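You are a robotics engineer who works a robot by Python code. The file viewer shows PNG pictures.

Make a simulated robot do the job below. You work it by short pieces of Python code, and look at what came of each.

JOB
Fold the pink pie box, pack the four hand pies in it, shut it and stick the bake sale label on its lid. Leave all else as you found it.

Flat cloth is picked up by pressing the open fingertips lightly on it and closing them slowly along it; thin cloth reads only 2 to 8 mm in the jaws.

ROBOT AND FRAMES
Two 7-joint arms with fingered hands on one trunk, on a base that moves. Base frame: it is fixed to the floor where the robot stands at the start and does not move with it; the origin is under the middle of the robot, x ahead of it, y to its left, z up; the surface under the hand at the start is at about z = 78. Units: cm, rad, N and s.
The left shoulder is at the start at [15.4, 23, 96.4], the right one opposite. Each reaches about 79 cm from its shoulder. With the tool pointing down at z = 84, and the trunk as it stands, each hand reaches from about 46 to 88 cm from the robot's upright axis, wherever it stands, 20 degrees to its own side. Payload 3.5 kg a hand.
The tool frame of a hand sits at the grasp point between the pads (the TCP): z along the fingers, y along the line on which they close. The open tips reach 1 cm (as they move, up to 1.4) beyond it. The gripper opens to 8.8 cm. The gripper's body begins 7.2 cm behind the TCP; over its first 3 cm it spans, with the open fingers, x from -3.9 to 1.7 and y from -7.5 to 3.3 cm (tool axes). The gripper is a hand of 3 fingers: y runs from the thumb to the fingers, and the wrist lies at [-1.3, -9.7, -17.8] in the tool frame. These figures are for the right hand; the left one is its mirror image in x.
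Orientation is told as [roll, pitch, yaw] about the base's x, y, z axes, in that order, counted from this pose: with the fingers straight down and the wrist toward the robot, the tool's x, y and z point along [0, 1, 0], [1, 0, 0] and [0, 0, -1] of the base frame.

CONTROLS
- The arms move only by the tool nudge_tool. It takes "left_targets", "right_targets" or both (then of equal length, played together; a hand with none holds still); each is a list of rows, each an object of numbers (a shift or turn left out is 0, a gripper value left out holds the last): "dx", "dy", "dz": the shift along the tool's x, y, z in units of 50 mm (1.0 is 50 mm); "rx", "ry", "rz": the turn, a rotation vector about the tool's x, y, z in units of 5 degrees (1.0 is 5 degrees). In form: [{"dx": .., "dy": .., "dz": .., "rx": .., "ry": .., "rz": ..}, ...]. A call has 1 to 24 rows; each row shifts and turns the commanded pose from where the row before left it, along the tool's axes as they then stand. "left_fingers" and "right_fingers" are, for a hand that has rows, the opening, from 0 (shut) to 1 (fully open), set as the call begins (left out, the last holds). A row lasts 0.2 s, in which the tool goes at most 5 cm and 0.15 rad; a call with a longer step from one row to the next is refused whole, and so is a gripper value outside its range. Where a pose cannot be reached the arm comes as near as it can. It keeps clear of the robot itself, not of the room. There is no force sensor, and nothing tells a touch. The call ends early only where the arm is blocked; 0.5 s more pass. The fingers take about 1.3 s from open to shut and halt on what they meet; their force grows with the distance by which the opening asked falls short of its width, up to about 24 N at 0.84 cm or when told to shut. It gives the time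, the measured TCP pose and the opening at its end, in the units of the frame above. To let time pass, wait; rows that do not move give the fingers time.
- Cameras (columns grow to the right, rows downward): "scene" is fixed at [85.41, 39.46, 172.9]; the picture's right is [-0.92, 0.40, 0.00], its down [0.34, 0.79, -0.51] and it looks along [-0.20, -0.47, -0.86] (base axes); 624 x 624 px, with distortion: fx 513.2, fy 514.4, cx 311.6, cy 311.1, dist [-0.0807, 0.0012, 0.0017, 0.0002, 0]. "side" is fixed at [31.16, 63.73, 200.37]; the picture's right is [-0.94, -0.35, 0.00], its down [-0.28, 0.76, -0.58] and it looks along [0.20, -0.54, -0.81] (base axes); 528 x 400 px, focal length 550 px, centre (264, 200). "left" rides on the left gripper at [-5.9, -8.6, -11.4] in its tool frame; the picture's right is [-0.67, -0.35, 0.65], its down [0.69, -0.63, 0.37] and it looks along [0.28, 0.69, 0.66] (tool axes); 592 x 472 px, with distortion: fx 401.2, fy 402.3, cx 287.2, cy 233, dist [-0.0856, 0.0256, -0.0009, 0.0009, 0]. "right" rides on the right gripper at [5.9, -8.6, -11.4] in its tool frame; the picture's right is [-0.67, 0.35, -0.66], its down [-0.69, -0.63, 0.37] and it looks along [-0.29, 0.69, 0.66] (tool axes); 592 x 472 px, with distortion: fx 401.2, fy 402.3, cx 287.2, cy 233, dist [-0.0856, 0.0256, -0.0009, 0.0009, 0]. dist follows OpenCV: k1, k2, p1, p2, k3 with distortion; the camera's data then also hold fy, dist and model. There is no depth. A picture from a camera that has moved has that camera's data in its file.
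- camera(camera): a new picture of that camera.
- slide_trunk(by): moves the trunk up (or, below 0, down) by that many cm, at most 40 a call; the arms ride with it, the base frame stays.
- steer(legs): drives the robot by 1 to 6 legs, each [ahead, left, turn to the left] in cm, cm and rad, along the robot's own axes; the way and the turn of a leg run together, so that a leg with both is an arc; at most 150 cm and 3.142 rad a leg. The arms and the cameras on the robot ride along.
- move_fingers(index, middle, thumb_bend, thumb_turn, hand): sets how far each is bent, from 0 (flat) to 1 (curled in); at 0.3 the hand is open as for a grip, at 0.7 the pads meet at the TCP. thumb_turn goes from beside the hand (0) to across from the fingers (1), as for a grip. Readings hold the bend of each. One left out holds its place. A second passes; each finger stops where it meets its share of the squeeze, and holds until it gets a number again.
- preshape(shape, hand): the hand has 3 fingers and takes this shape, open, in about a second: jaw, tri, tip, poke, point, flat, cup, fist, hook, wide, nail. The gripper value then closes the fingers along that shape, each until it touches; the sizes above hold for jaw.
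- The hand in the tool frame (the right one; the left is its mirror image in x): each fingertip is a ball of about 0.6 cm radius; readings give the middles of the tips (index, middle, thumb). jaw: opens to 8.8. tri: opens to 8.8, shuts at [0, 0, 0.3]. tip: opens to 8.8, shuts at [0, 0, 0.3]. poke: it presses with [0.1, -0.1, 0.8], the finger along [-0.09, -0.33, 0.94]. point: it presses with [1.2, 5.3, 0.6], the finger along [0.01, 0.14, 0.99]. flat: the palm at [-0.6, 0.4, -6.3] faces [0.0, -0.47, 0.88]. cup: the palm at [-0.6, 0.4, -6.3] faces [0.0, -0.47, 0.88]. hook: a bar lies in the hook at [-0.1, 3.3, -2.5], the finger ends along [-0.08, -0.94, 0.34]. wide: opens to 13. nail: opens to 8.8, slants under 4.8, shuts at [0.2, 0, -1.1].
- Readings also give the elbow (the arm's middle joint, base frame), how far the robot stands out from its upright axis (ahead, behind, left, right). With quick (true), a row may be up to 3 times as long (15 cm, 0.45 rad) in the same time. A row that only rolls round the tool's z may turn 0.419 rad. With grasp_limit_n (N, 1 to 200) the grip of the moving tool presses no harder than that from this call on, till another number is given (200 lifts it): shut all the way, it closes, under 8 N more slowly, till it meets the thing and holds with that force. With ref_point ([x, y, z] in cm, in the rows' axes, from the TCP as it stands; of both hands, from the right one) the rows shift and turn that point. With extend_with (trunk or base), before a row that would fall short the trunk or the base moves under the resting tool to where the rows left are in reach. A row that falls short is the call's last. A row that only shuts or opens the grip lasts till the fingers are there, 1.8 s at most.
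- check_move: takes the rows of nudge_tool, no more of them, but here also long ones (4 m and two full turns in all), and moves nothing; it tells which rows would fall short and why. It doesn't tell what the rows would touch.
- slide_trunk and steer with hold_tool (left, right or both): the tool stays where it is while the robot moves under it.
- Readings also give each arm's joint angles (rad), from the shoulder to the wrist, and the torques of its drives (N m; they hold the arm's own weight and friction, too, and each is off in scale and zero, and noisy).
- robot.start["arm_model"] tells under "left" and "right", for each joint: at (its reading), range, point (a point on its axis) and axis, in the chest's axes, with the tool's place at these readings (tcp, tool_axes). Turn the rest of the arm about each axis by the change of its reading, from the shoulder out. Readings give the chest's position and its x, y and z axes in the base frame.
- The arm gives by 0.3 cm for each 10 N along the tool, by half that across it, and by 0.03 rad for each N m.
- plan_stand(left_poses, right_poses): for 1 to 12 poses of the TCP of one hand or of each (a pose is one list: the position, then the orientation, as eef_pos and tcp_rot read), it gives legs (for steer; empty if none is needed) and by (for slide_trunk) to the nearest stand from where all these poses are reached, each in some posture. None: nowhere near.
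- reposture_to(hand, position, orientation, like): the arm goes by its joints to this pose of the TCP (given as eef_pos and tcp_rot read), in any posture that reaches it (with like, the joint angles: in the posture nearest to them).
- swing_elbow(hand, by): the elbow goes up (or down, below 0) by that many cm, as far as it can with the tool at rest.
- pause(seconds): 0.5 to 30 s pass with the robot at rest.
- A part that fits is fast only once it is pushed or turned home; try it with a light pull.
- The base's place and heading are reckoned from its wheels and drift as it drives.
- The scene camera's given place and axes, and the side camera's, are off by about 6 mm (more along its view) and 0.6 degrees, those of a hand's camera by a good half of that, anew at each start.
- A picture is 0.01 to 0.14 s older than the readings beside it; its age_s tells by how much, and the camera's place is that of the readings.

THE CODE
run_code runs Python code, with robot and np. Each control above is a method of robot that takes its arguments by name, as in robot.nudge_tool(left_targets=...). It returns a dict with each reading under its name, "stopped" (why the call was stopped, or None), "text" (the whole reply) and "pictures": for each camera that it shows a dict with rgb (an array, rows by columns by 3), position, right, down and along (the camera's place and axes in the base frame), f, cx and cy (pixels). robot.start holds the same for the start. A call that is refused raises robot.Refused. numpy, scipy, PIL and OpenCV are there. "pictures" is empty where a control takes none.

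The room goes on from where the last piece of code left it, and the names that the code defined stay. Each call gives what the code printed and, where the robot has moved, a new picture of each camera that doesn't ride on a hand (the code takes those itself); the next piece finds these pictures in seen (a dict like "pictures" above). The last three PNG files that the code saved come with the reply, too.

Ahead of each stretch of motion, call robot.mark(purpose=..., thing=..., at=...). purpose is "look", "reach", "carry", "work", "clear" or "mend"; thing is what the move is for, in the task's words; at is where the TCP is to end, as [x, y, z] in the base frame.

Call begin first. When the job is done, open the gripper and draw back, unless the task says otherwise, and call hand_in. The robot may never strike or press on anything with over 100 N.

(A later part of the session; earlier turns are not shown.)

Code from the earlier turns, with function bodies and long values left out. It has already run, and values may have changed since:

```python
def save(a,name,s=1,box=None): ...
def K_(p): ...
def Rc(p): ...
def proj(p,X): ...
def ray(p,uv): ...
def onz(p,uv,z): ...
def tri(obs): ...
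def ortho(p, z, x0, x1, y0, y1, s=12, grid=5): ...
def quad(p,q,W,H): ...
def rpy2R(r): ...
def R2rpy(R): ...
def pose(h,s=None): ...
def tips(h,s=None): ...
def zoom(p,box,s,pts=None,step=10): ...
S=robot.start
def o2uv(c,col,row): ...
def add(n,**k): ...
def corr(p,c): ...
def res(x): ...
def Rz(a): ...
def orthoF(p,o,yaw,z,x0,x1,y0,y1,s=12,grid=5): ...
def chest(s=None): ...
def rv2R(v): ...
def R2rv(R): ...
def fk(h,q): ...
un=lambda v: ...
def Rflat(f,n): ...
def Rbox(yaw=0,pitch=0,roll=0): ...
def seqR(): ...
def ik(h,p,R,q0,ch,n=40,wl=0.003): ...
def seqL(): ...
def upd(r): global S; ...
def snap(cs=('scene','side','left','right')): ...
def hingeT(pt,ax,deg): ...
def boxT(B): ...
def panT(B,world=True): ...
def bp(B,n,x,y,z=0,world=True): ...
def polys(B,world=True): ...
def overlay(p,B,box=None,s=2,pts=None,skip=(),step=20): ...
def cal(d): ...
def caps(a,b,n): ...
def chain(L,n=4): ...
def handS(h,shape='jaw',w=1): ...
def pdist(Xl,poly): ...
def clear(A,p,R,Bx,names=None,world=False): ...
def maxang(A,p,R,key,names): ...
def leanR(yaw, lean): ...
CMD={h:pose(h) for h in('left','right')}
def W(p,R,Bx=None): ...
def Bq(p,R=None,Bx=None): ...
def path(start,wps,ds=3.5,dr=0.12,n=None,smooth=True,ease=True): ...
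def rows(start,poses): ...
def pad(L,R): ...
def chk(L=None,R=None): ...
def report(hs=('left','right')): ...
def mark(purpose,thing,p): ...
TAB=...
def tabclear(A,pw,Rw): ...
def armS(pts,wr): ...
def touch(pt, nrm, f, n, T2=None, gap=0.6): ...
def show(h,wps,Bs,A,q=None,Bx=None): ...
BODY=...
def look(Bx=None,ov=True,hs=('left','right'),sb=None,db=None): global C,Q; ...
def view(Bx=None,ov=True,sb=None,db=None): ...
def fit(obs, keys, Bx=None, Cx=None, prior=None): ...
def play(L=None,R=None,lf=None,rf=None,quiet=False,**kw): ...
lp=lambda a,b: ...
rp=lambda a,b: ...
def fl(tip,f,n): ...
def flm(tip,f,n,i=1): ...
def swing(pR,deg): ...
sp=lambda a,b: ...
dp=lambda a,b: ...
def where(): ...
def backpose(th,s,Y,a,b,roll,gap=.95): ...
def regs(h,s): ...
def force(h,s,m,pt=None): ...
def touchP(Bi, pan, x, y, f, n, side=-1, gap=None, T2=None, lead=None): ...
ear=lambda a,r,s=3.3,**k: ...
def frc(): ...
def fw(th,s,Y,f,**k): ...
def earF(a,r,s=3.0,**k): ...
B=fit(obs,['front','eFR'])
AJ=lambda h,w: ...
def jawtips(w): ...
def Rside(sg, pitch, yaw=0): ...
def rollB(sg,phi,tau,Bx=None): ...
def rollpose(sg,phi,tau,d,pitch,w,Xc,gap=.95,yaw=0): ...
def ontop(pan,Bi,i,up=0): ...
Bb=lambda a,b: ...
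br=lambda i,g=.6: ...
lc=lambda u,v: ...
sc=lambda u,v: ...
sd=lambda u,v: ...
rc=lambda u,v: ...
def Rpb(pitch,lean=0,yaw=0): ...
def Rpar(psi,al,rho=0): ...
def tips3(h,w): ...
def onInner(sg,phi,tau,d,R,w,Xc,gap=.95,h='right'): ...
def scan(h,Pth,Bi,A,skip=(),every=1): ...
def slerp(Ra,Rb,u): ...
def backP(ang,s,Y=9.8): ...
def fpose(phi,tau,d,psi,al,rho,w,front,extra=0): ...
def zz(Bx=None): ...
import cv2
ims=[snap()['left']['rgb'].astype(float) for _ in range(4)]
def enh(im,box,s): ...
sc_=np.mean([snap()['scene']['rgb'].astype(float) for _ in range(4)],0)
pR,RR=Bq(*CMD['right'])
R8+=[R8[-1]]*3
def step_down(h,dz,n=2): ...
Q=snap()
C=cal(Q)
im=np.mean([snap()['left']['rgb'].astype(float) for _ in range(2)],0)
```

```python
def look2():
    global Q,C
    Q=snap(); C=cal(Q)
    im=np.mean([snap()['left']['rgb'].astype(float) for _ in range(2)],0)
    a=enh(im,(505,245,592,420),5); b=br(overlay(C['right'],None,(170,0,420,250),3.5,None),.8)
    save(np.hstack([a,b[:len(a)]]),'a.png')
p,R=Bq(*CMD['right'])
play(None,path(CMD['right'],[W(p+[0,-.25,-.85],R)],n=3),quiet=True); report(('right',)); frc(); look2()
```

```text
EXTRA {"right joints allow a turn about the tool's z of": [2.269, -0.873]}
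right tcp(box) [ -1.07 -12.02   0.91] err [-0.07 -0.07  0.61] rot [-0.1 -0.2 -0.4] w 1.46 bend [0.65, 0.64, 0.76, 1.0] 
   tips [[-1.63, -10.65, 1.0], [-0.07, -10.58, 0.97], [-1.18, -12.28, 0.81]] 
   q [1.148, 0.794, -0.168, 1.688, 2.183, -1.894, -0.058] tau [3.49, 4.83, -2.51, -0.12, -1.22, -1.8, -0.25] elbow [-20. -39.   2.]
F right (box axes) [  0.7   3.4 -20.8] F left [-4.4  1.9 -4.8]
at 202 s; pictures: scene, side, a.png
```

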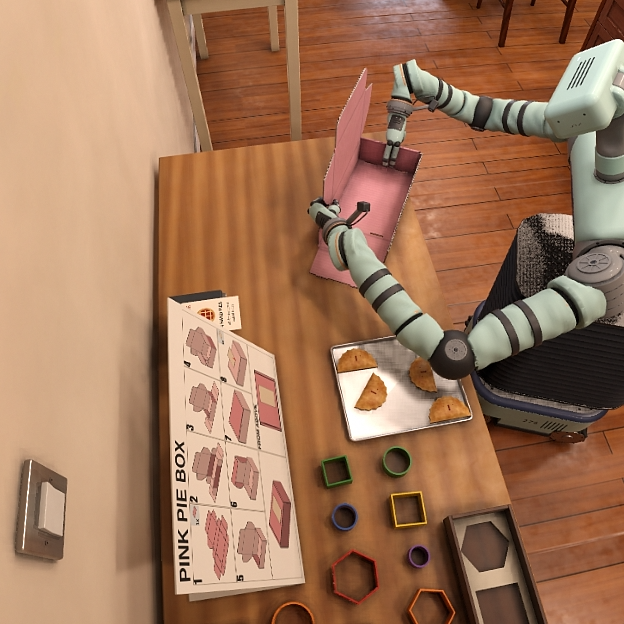

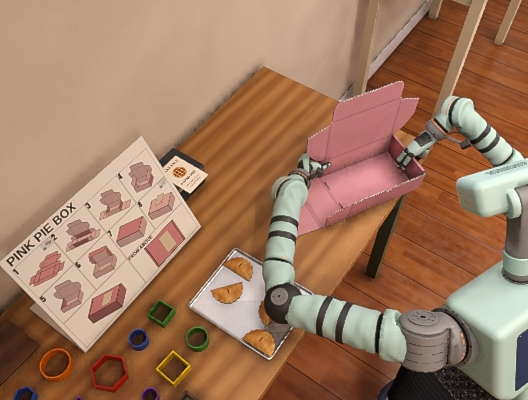

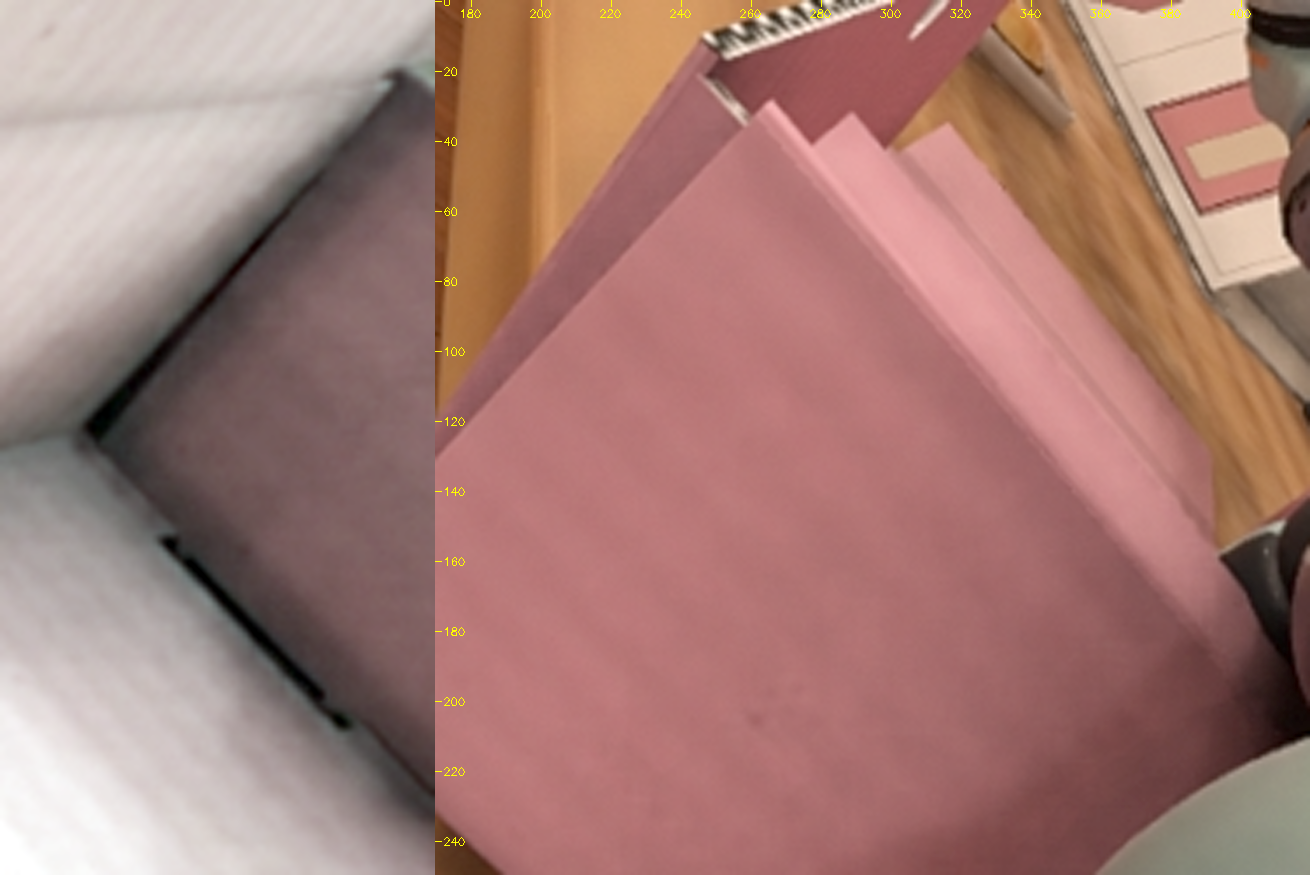

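```python
save(br(overlay(C['right'],None,(300,80,592,400),3,None),.6),'a.png')
a=overlay(C['scene'],None,(365,110,425,180),12,None); b=overlay(C['side'],None,(385,120,445,190),12,None)
save(np.hstack([br(a,.7),br(b,.7)]),'b.png')
p,R=Bq(*pose('right')); print('top in tool frame',((np.array([[-1,-11.05,7.5],[-1,-11.9,7.2]])-p)@R).round(2)); print(BODY)
```

```text
top in tool frame [[-0.09  2.2  -6.29]
 [-0.09  1.31 -6.15]]
[array([-0.2,  1.8, -7.6,  1.5]), array([-0.3  ,  0.475, -8.2  ,  1.65 ]), array([-0.4 , -0.85, -8.8 ,  1.8 ]), array([-0.5  , -2.175, -9.4  ,  1.95 ]), array([ -0.6,  -3.5, -10. ,   2.1]), array([ -1.3,  -5.5, -12.2,   3.4]), array([ -1.3,  -9.7, -17.8,   4.9]), array([  6.3,  -9.6, -12.4,   1.8]), array([  3.5,  -7.5, -12.5,   0.9])]
at 202 s; pictures: a.png, b.png
```

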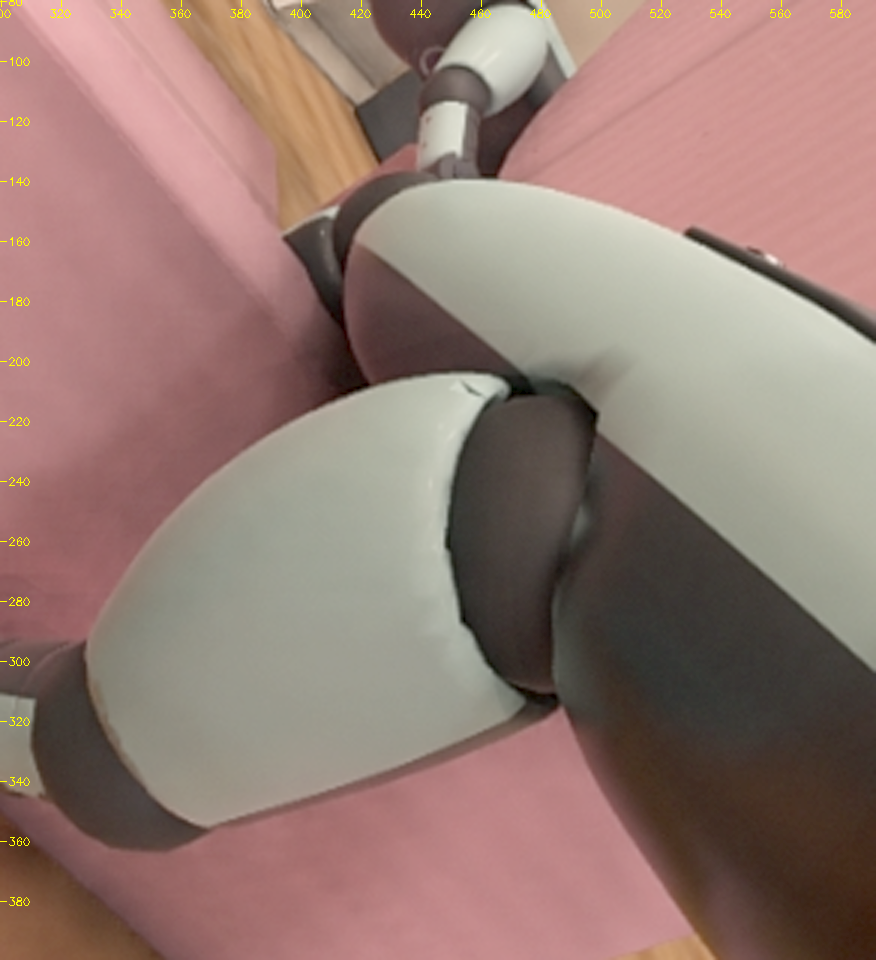

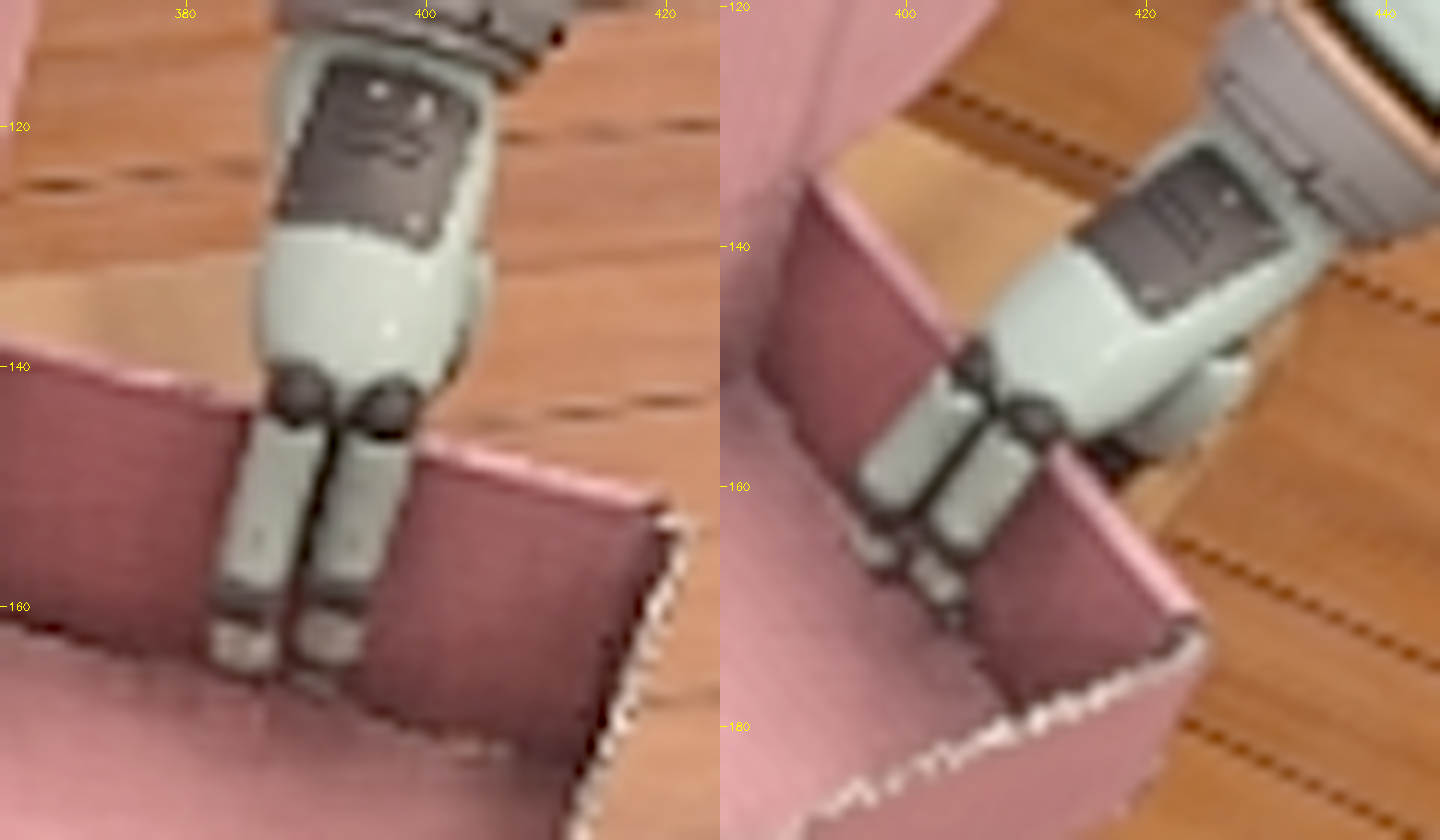

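```python
p,R=Bq(*CMD['right'])
play(None,path(CMD['right'],[W(p+[0,0,-.65],R)],n=2),quiet=True); report(('right',)); frc(); look2()
```

```text
EXTRA {"right joints allow a turn about the tool's z of": [2.269, -0.873]}
right tcp(box) [ -1.14 -11.91   0.72] err [-0.14  0.04  1.07] rot [-0.4 -0.2 -0.6] w 1.47 bend [0.65, 0.64, 0.76, 1.0] 
   tips [[-1.7, -10.54, 0.8], [-0.14, -10.46, 0.77], [-1.24, -12.16, 0.62]] 
   q [1.143, 0.78, -0.159, 1.682, 2.173, -1.906, -0.056] tau [-0.49, 4.08, -4.01, -0.89, -1.93, -2.43, -0.42] elbow [-20. -39.   1.]
F right (box axes) [  2.2   5.  -27.5] F left [-4.9  2.3 -3.6]
at 203 s; pictures: scene, side, a.png
```

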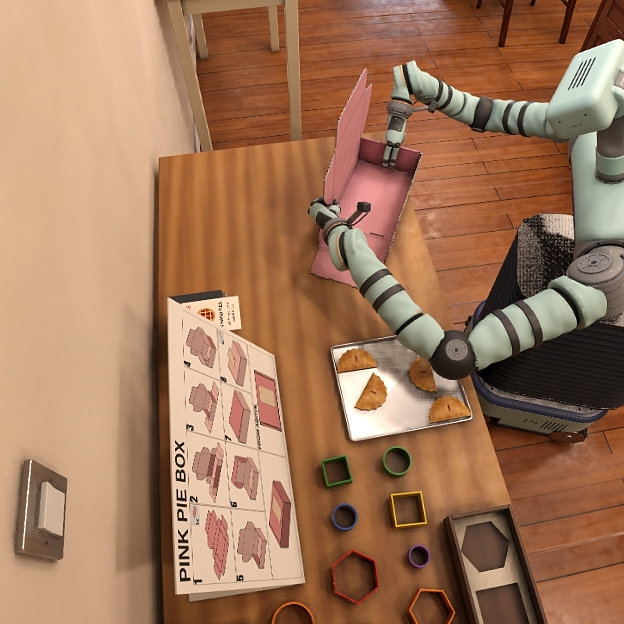

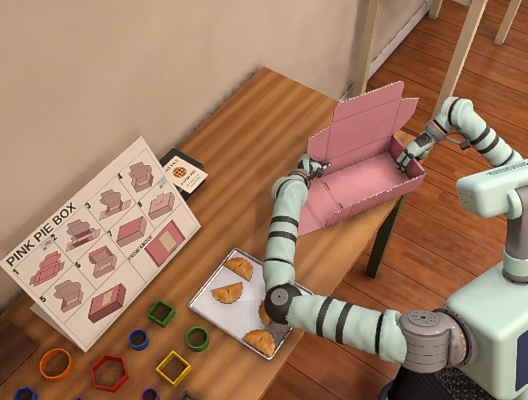

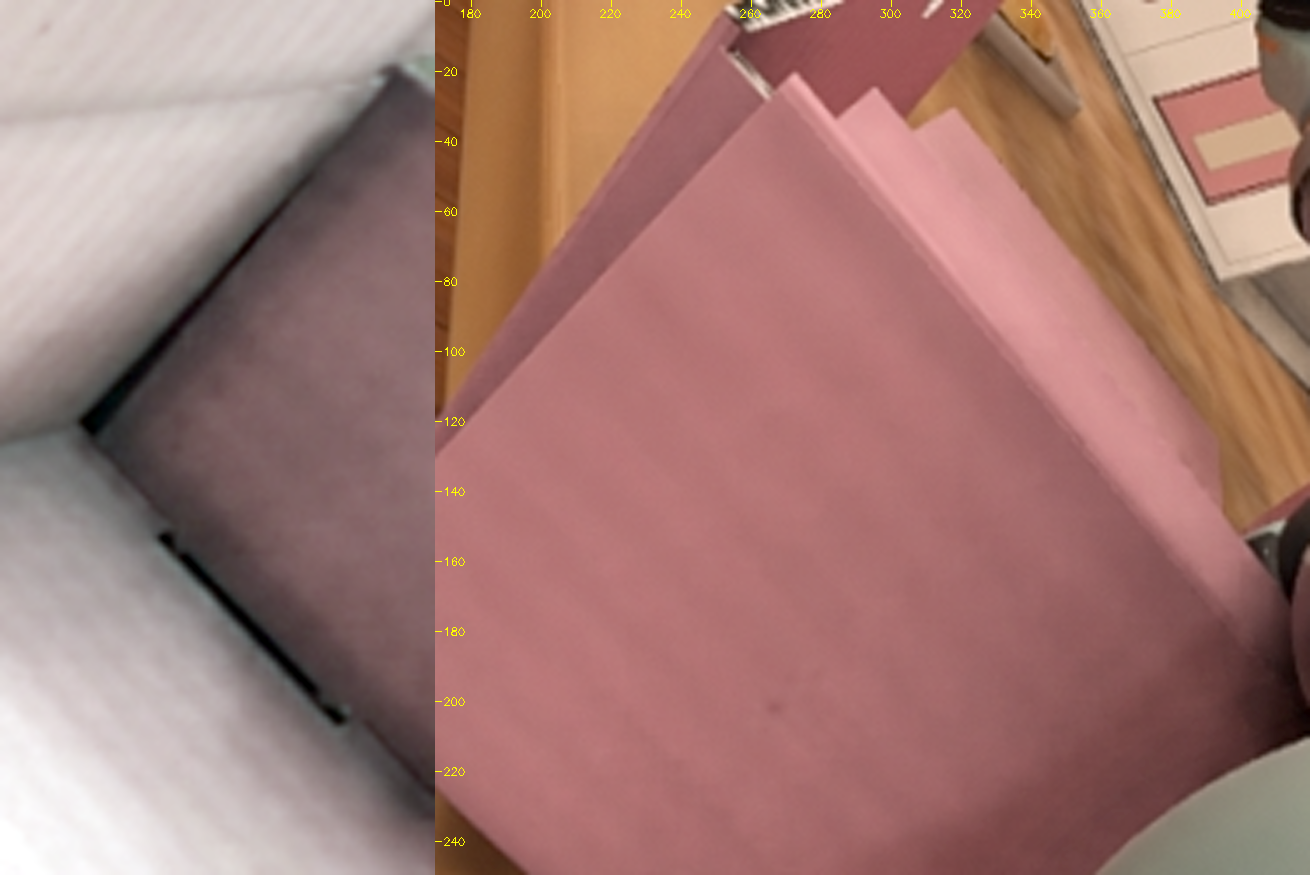

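```python
print(Bq(np.c_[np.array(TAB)[:,:2],np.full(len(TAB),78.2)]).round(1))
Rt=rv2R(np.array([0,np.radians(-32),0]))@Rpar(90,0); print(Rt.round(2))
p,R=Bq(*CMD['right'])
R9=path(CMD['right'],[W(np.array([-1.0,-11.85,1.6]),Rpar(90,9)),W(np.array([1,-11.65,2.9]),slerp(Rpar(90,5),Rt,.5)),W(np.array([2.8,-11.6,3.2]),Rt)],ds=1.2,dr=.11)
scan('right',R9,{**B,'sR':75,'iR':100},AJ('right',.12),skip=('iR','oR','sR','eFR','eBR'))
r=chk(None,R9)
if 'every row is in reach' in r:
    mark('mend','tabs of the right inner wall',R9[-1][0])
    play(None,R9[:2],rf=.14,quiet=True); play(None,R9[2:],quiet=True); report(('right',))
    play(None,[R9[-1]]*2,rf=0,grasp_limit_n=9,quiet=True); report(('right',)); frc(); look2(); view()
```

```text
[[  3.3 -24.6  -0.2]
 [ 57.2   5.   -0.2]
 [-10.1 127.7  -0.2]
 [-64.   98.1  -0.2]]
[[-0.85  0.    0.53]
 [ 0.    1.    0.  ]
 [-0.53  0.   -0.85]]
0 [ -1.  -11.9   0.5] [('base', (-0.21, 23)), ('flR', (4.55, 41))] tab -0.37 ik 0.0 [ 1.1  0.8 -0.2  1.7  2.2 -1.9 -0.1]
1 [ -1.  -11.9   1.6] [('base', (0.84, 23)), ('flR', (4.21, 41))] tab 0.73 ik 0.0 [ 1.2  0.8 -0.2  1.7  2.2 -1.9 -0.1]
2 [ -0.6 -11.8   2.2] [('base', (1.4, 11)), ('flR', (4.72, 41))] tab 1.41 ik 0.0 [ 1.2  0.8 -0.2  1.7  2.1 -1.9 -0.1]
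3 [  0.3 -11.7   2.7] [('base', (1.77, 11)), ('flR', (4.95, 41))] tab 1.93 ik 0.0 [ 1.2  0.8 -0.2  1.8  2.  -1.9 -0.1]
4 [  1.1 -11.6   2.9] [('base', (1.95, 11)), ('back', (4.94, 23))] tab 2.18 ik 0.0 [ 1.2  0.8 -0.2  1.8  1.9 -1.8 -0.1]
5 [  1.8 -11.6   3.1] [('base', (2.06, 11)), ('back', (4.25, 23))] tab 2.29 ik 0.0 [ 1.2  0.8 -0.2  1.8  1.8 -1.8 -0.2]
6 [  2.5 -11.6   3.2] [('base', (2.1, 11)), ('back', (3.58, 23))] tab 2.33 ik 0.0 [ 1.2  0.8 -0.2  1.9  1.7 -1.8 -0.2]
7 [  2.8 -11.6   3.2] [('base', (2.09, 11)), ('back', (3.29, 23))] tab 2.32 ik 0.0 [ 1.1  0.8 -0.2  1.9  1.7 -1.7 -0.3]
every row is in reach
right fingertips at the last pose, as now bent (base frame): [[31.5, -44.7, 81.1], [32.5, -45.5, 81.9], [30.6, -46.0, 81.5]]
EXTRA {"right joints allow a turn about the tool's z of": [2.269, -0.873]}
EXTRA {"right joints allow a turn about the tool's z of": [2.443, -4.014]}
right tcp(box) [  2.82 -11.71   3.05] err [ 0.02 -0.11 -0.15] rot [-0.1 -0.  -0.3] w 1.45 bend [0.6, 0.59, 0.67, 1.0] 
   tips [[2.62, -10.01, 2.55], [3.74, -9.98, 3.18], [2.84, -13.08, 2.68]] 
   q [1.129, 0.723, -0.136, 1.944, 1.653, -1.843, -0.215] tau [12.82, 4.41, 3.68, 3.11, 0.32, 1.13, -0.05] elbow [-20. -37.   0.]
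EXTRA {"right joints allow a turn about the tool's z of": [2.443, -4.014]}
right tcp(box) [  2.86 -11.86   3.  ] err [ 0.06 -0.26 -0.2 ] rot [-0.3 -0.  -0.5] w 1.37 bend [0.64, 0.62, 0.67, 1.0] 
   tips [[2.66, -10.46, 2.47], [3.8, -10.41, 3.21], [2.89, -12.94, 2.64]] 
   q [1.127, 0.724, -0.136, 1.944, 1.651, -1.845, -0.215] tau [14.21, 3.07, 3.19, 3.91, 0.73, 1.81, 0.04] elbow [-20. -38.  -0.]
F right (box axes) [1.5 8.2 2.6] F left [-3.4 -3.9 -4.3]
at 206 s; pictures: scene, side, a.png, b.png
```

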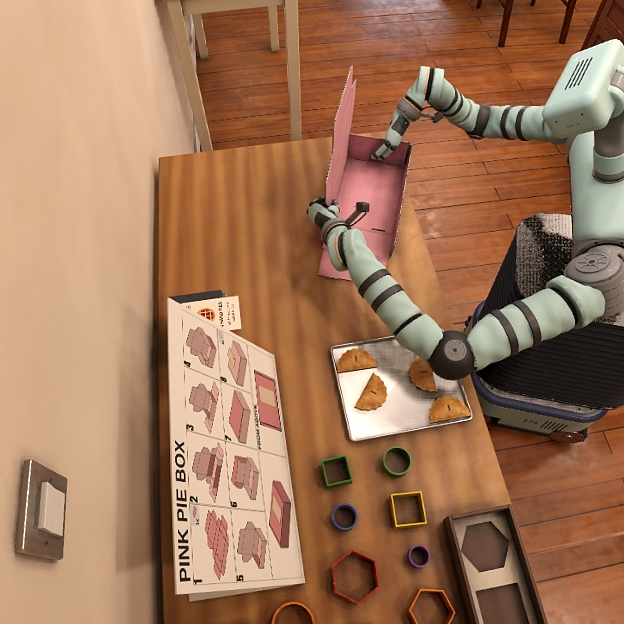

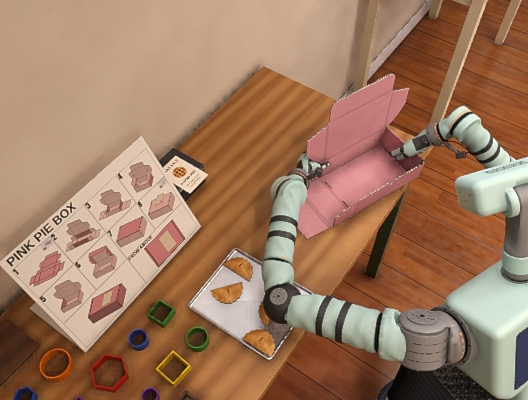

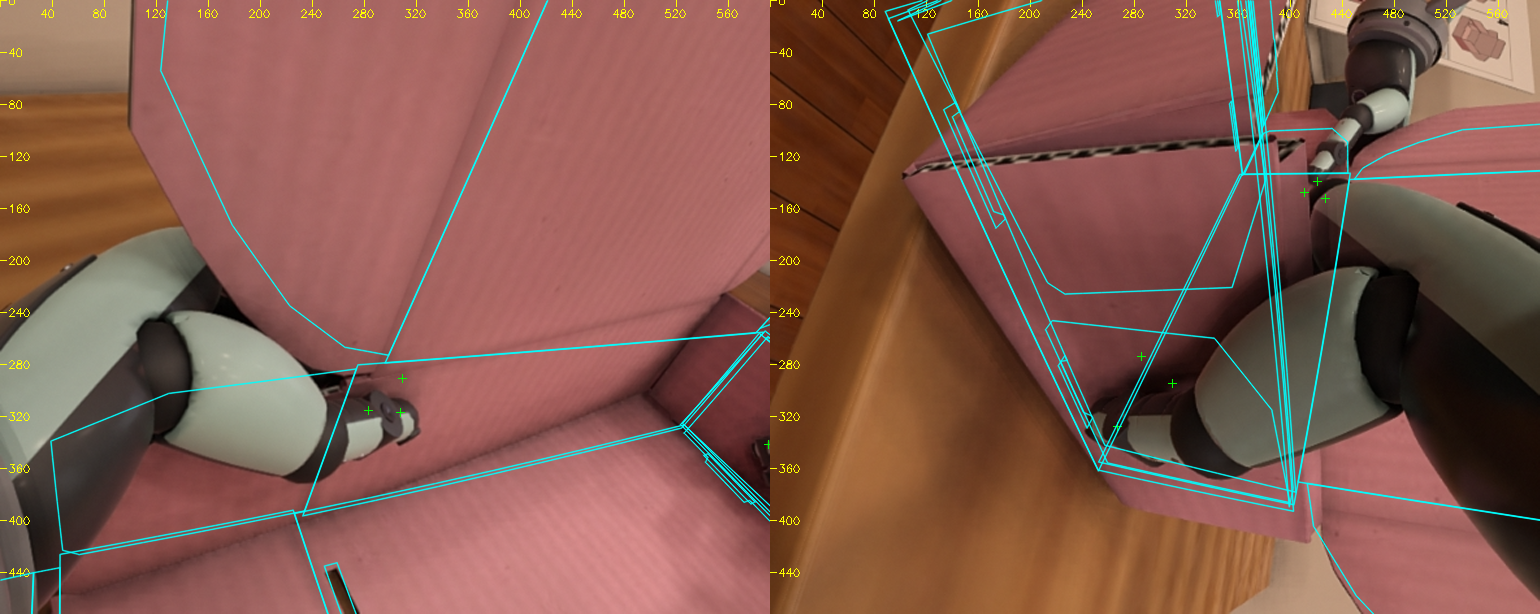

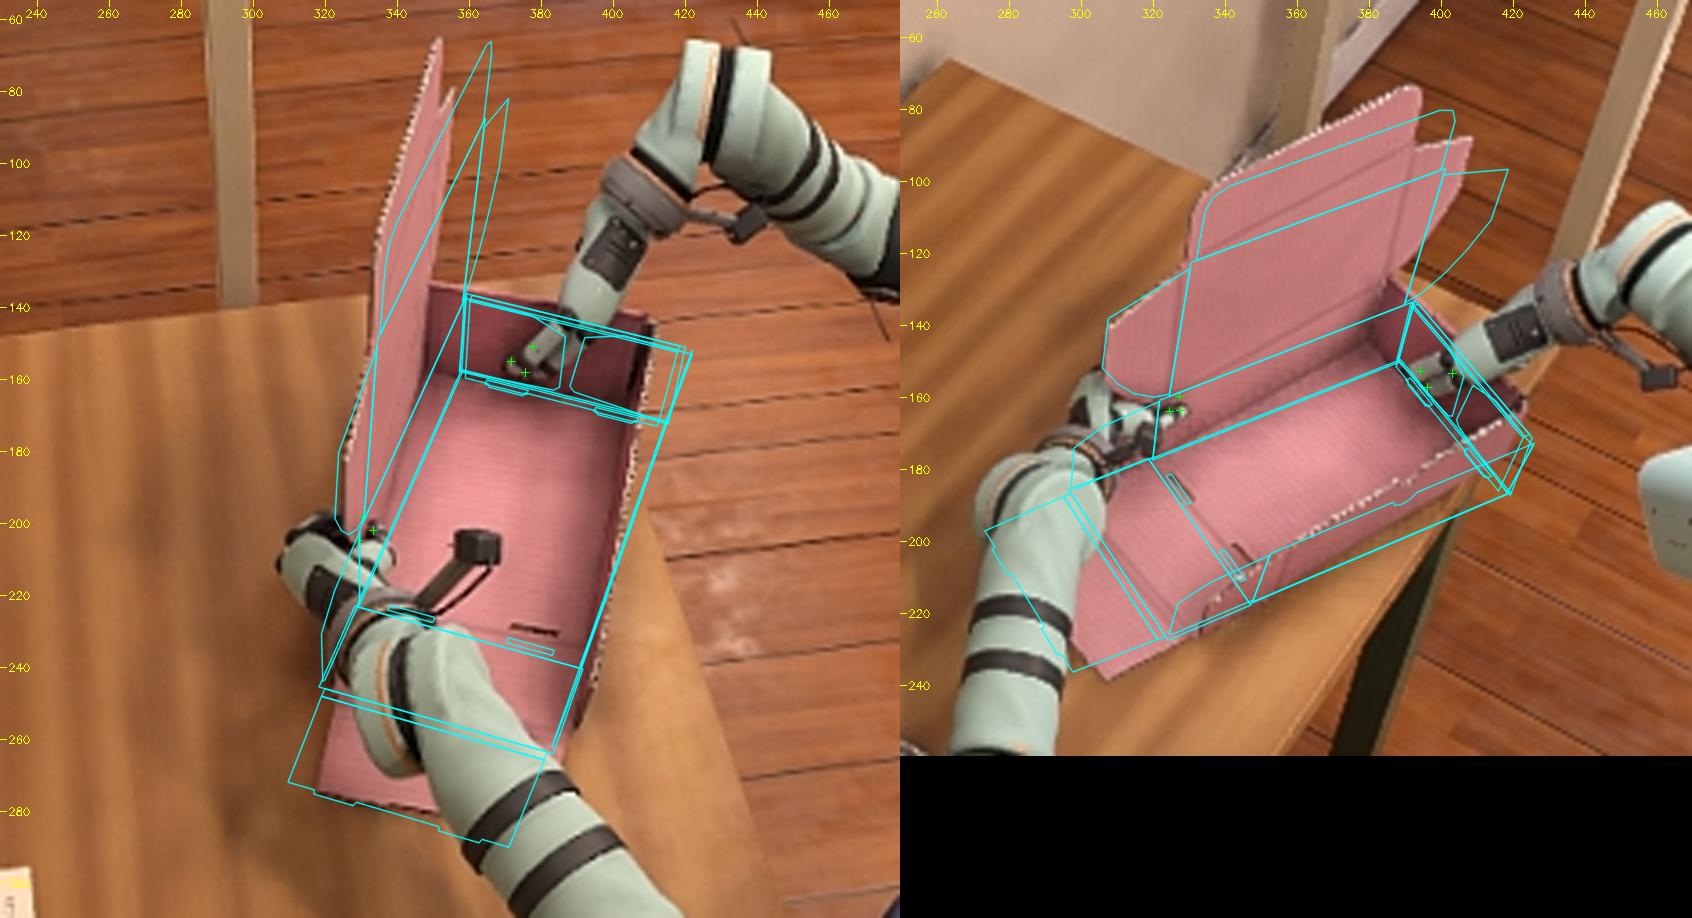

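```python
obs=[('scene','iL',7.1,26.5,sp(317,791)),('scene','base',-5.6,11.2,sp(558,633),0),('scene','base',-2.5,11.2,sp(510,626),0),('side','iL',-7.1,26.5,dp(1107,680)),('side','base',5.6,11.2,dp(1169,474),0),('side','base',2.5,11.2,dp(1191,501),0),
('scene','flR',26.8,-17,sp(453,90)),('side','flR',26.8,-17,dp(1471,139)),('side','flL',26.8,17,dp(1109,323)),
('scene','front',-14.75,-11.5,sp(656,325)),('side','front',-14.75,-11.5,dp(1526,402)),('right','oR',-7.75,-11.8,rp(904,176),-.15),('right','oR',-7.75,-18.9,rp(1275,138),-.2),('right','oR',7.75,-18.9,rp(1310,543),-.25),('right','oR',7.75,-11.8,rp(1123,505),-.25),
('left','base',5.6,11.2,lp(336,570),0),('left','base',7.5,-11.1,lp(645,391),0),('left','back',14.65,11.5,lp(345,374),0),('left','flL',21.4,17,lp(130,128),0),('left','iR',7.35,-19.55,lp(722,294),-.2)]
B2=fit(obs,['x','y','z','yaw','front','back','lid','oR'],{**B,'sR':75,'iR':103})
view(B2)
```

```text
{'x': np.float64(37.42), 'y': np.float64(-36.76), 'z': np.float64(78.55), 'yaw': np.float64(-35.78), 'front': np.float64(85.79), 'back': np.float64(92.61), 'lid': np.float64(-1.7), 'oR': np.float64(93.58)} res [  1.4   2.2   0.6   2.6   1.1   2.1  -1.    2.8  -1.2   1.3   0.2   1.
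   2.7   1.2   2.7   2.6   1.7   4.2  -1.7   0.1  -0.5   3.    1.2   1.5
  -9.6   2.4  -2.7  -5.2   0.3  -1.6  -3.7  -0.3  -2.3   0.6   3.5   4.
   4.5 -14.7  -3.    2.2]
at 206 s; pictures: a.png, b.png
```

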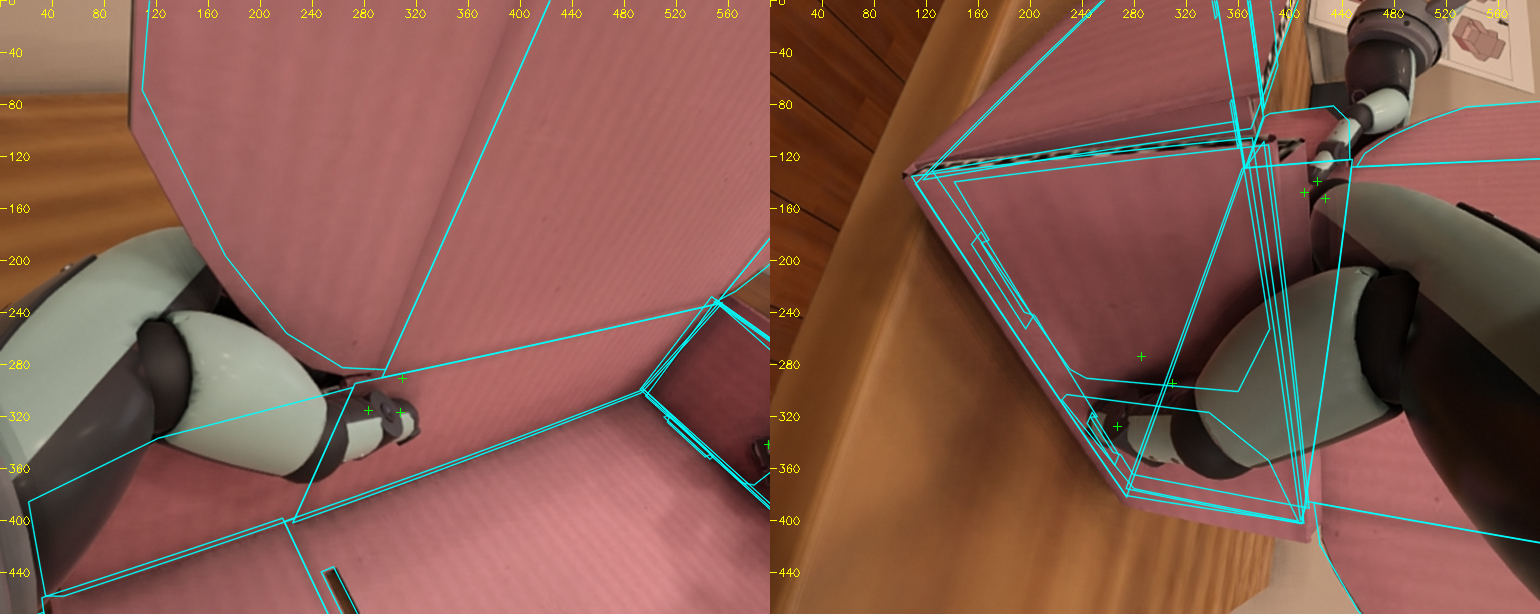

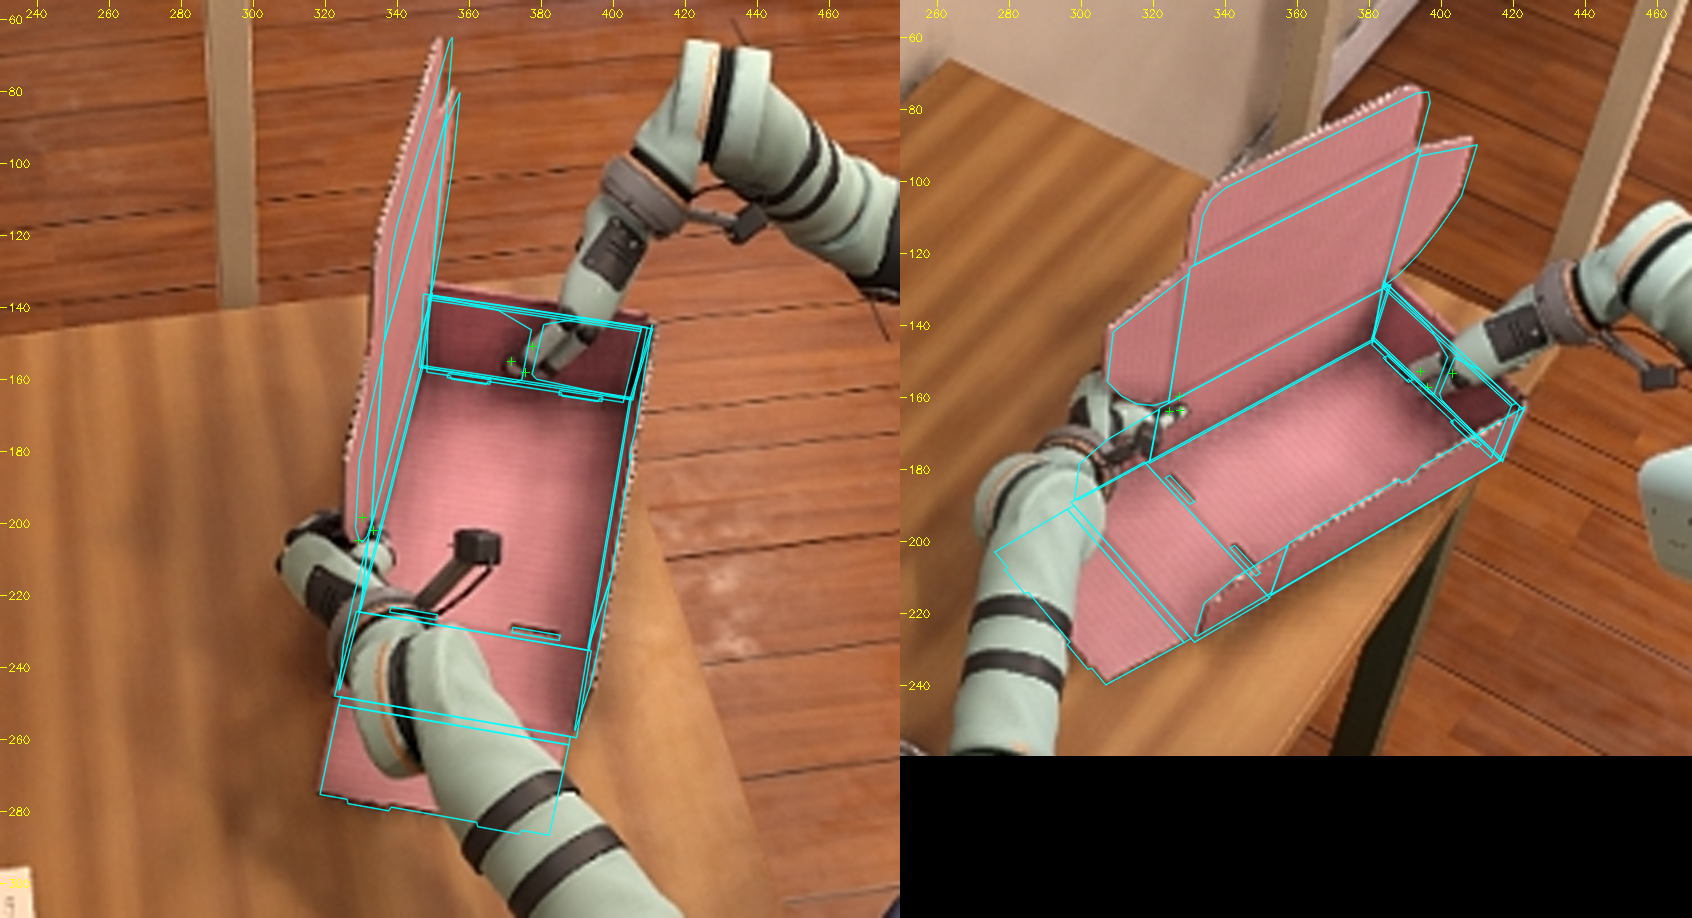

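```python
obs2=[o for o in obs if not(o[0]=='left' and o[1]=='flL')]+[('right','iR',-7.35,-19.55,rp(1303,142),-.15)]
B2=fit(obs2,['x','y','z','yaw','rx','ry','front','back','lid','oR','sR','iR'],{**B2,'sR':55,'iR':120})
view(B2)
a=overlay(C['right'],None,(300,40,450,170),6,None); b=overlay(C['right'],B2,(300,40,450,170),6,None); save(np.hstack([br(a,.6),br(b,.6)]),'c.png')
p,R=pose('right'); T=boxT(B2); print(((tips('right')-T[:3,3])@T[:3,:3]).round(2), ((tips('left')-T[:3,3])@T[:3,:3]).round(2))
```

```text
{'x': np.float64(37.2), 'y': np.float64(-36.92), 'z': np.float64(78.66), 'yaw': np.float64(-36.48), 'rx': np.float64(-0.75), 'ry': np.float64(0.86), 'front': np.float64(86.36), 'back': np.float64(89.0), 'lid': np.float64(2.18), 'oR': np.float64(92.86), 'sR': np.float64(51.36), 'iR': np.float64(155.69)} res [ 0.   1.1  0.5  1.1  1.   0.6 -1.1  1.5  0.4  0.6  1.5  0.2 -0.3 -1.3
  1.6 -0.6 -1.6  1.2 -0.7 -2.6  0.8  1.2  2.  -0.7 -1.1  1.3 -1.8 -1.8
 -0.3  0.9 -1.  -1.5  0.5  0.6  1.9 -1.3  0.7  0.4  0.  -0.5]
[[  0.17  -9.89   2.13]
 [  1.29  -9.99   2.89]
 [  0.1  -12.38   2.27]] [[8.   9.03 5.72]
 [8.1  9.79 4.36]
 [7.13 9.5  5.24]]
at 206 s; pictures: a.png, b.png, c.png
```

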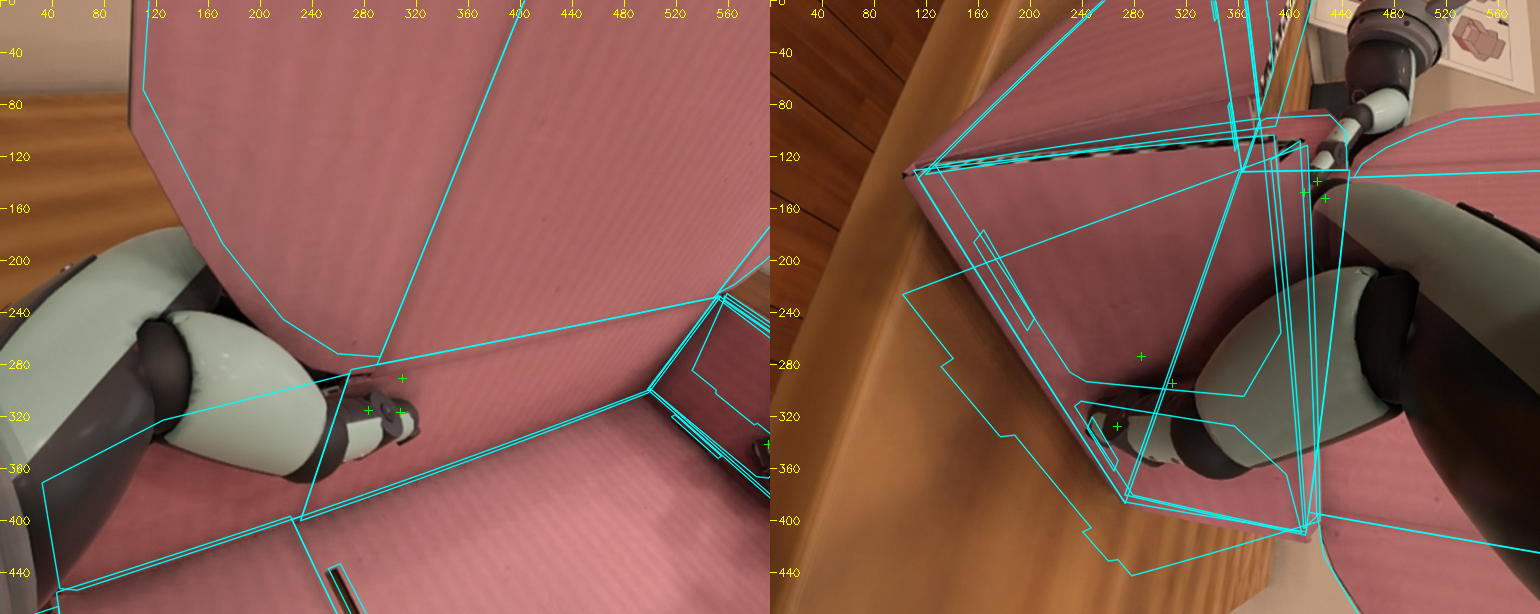

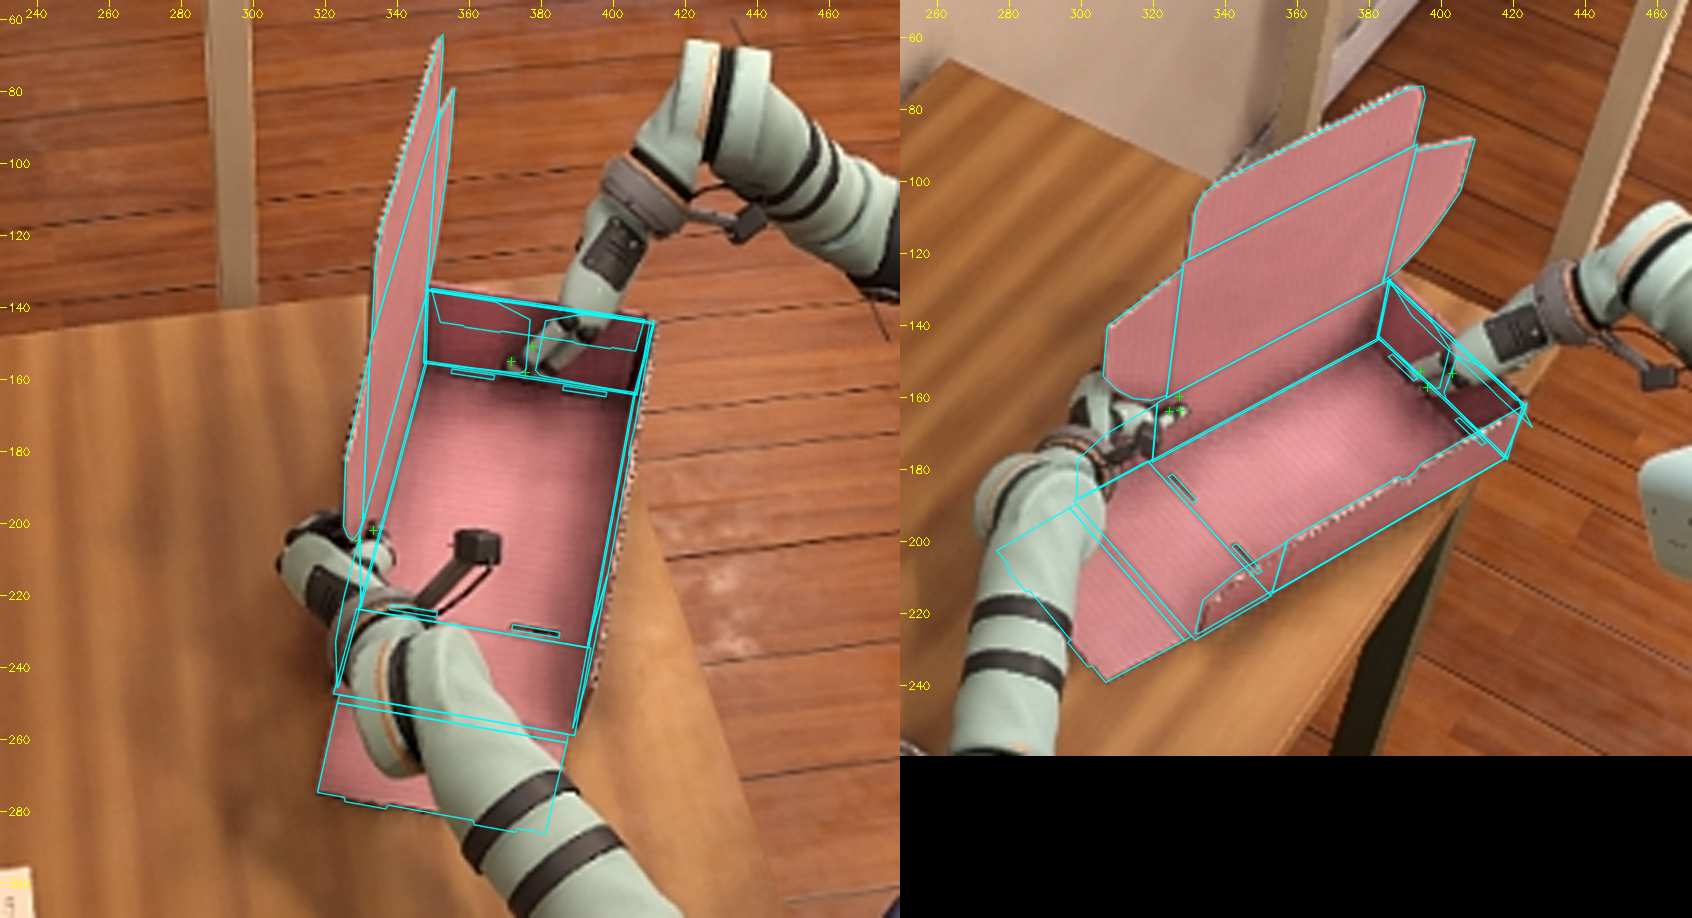

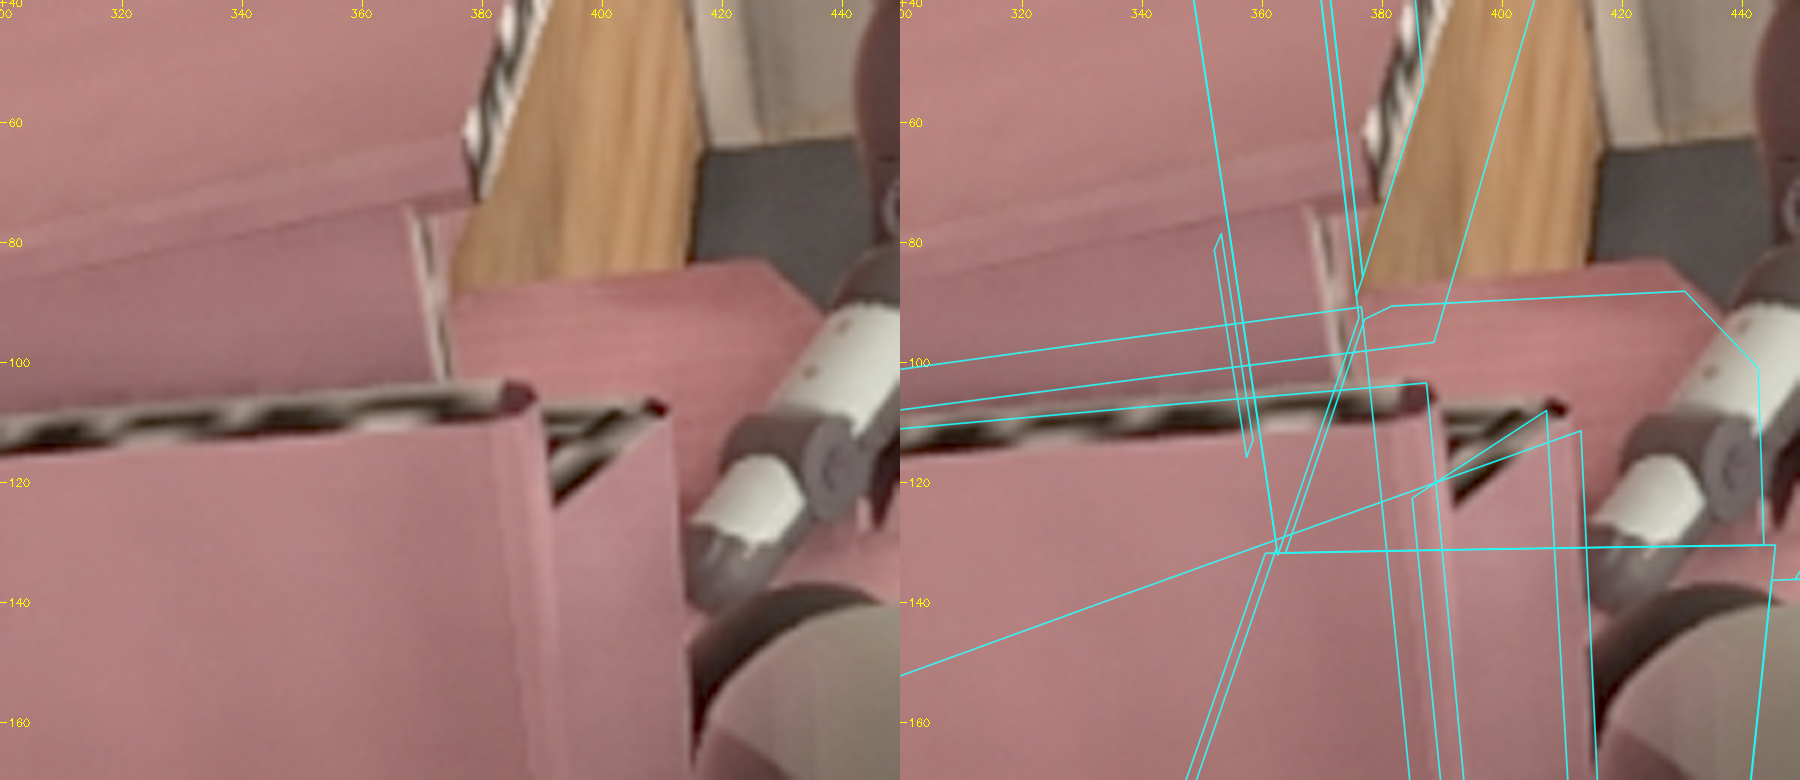

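```python
B.update(x=37.2,y=-36.92,yaw=-36.48,front=85,back=89,lid=2,oR=92,sR=52,iR=122,eFR=90,eBR=90)
p,R=Bq(*CMD['right']); print(p.round(2),Bq(pose('right')[0]).round(2))
def look3(box=(300,40,450,170)):
    global Q,C
    Q=snap(); C=cal(Q)
    a=enh(Q['left']['rgb'].astype(float),(480,215,592,400),4); b=br(overlay(C['right'],None,box,6,None),.6)
    save(np.hstack([a,b[:len(a)]]),'a.png')
R10=path(CMD['right'],[W(p+[0,-.55,-.6],slerp(R,Rt,.7)),W(p+[0,-.6,-1.3],Rt)],n=4)
mark('work','tabs of the right inner wall',R10[-1][0])
play(None,R10,rf=0,grasp_limit_n=13,quiet=True); report(('right',)); frc(); look3((320,40,470,170))
```

```text
[  0.2 -11.    3.2] [  0.24 -11.27   3.  ]
EXTRA {"right joints allow a turn about the tool's z of": [2.269, -3.84]}
right tcp(box) [  0.31 -11.89   1.94] err [ 0.11 -0.29  0.04] rot [-0.2 -0.2 -0.6] w 1.27 bend [0.66, 0.65, 0.67, 1.0] 
   tips [[0.05, -10.67, 1.5], [1.23, -10.59, 2.27], [0.29, -12.42, 1.85]] 
   q [1.098, 0.709, -0.091, 1.895, 1.738, -1.854, -0.379] tau [11.29, 3.49, 1.07, 2.17, 0.64, 0.9, -0.01] elbow [-26. -34.  -1.]
F right (box axes) [ 3.3  7.3 -4.9] F left [-4.2 -2.3 -3.1]
at 208 s; pictures: scene, side, a.png
```

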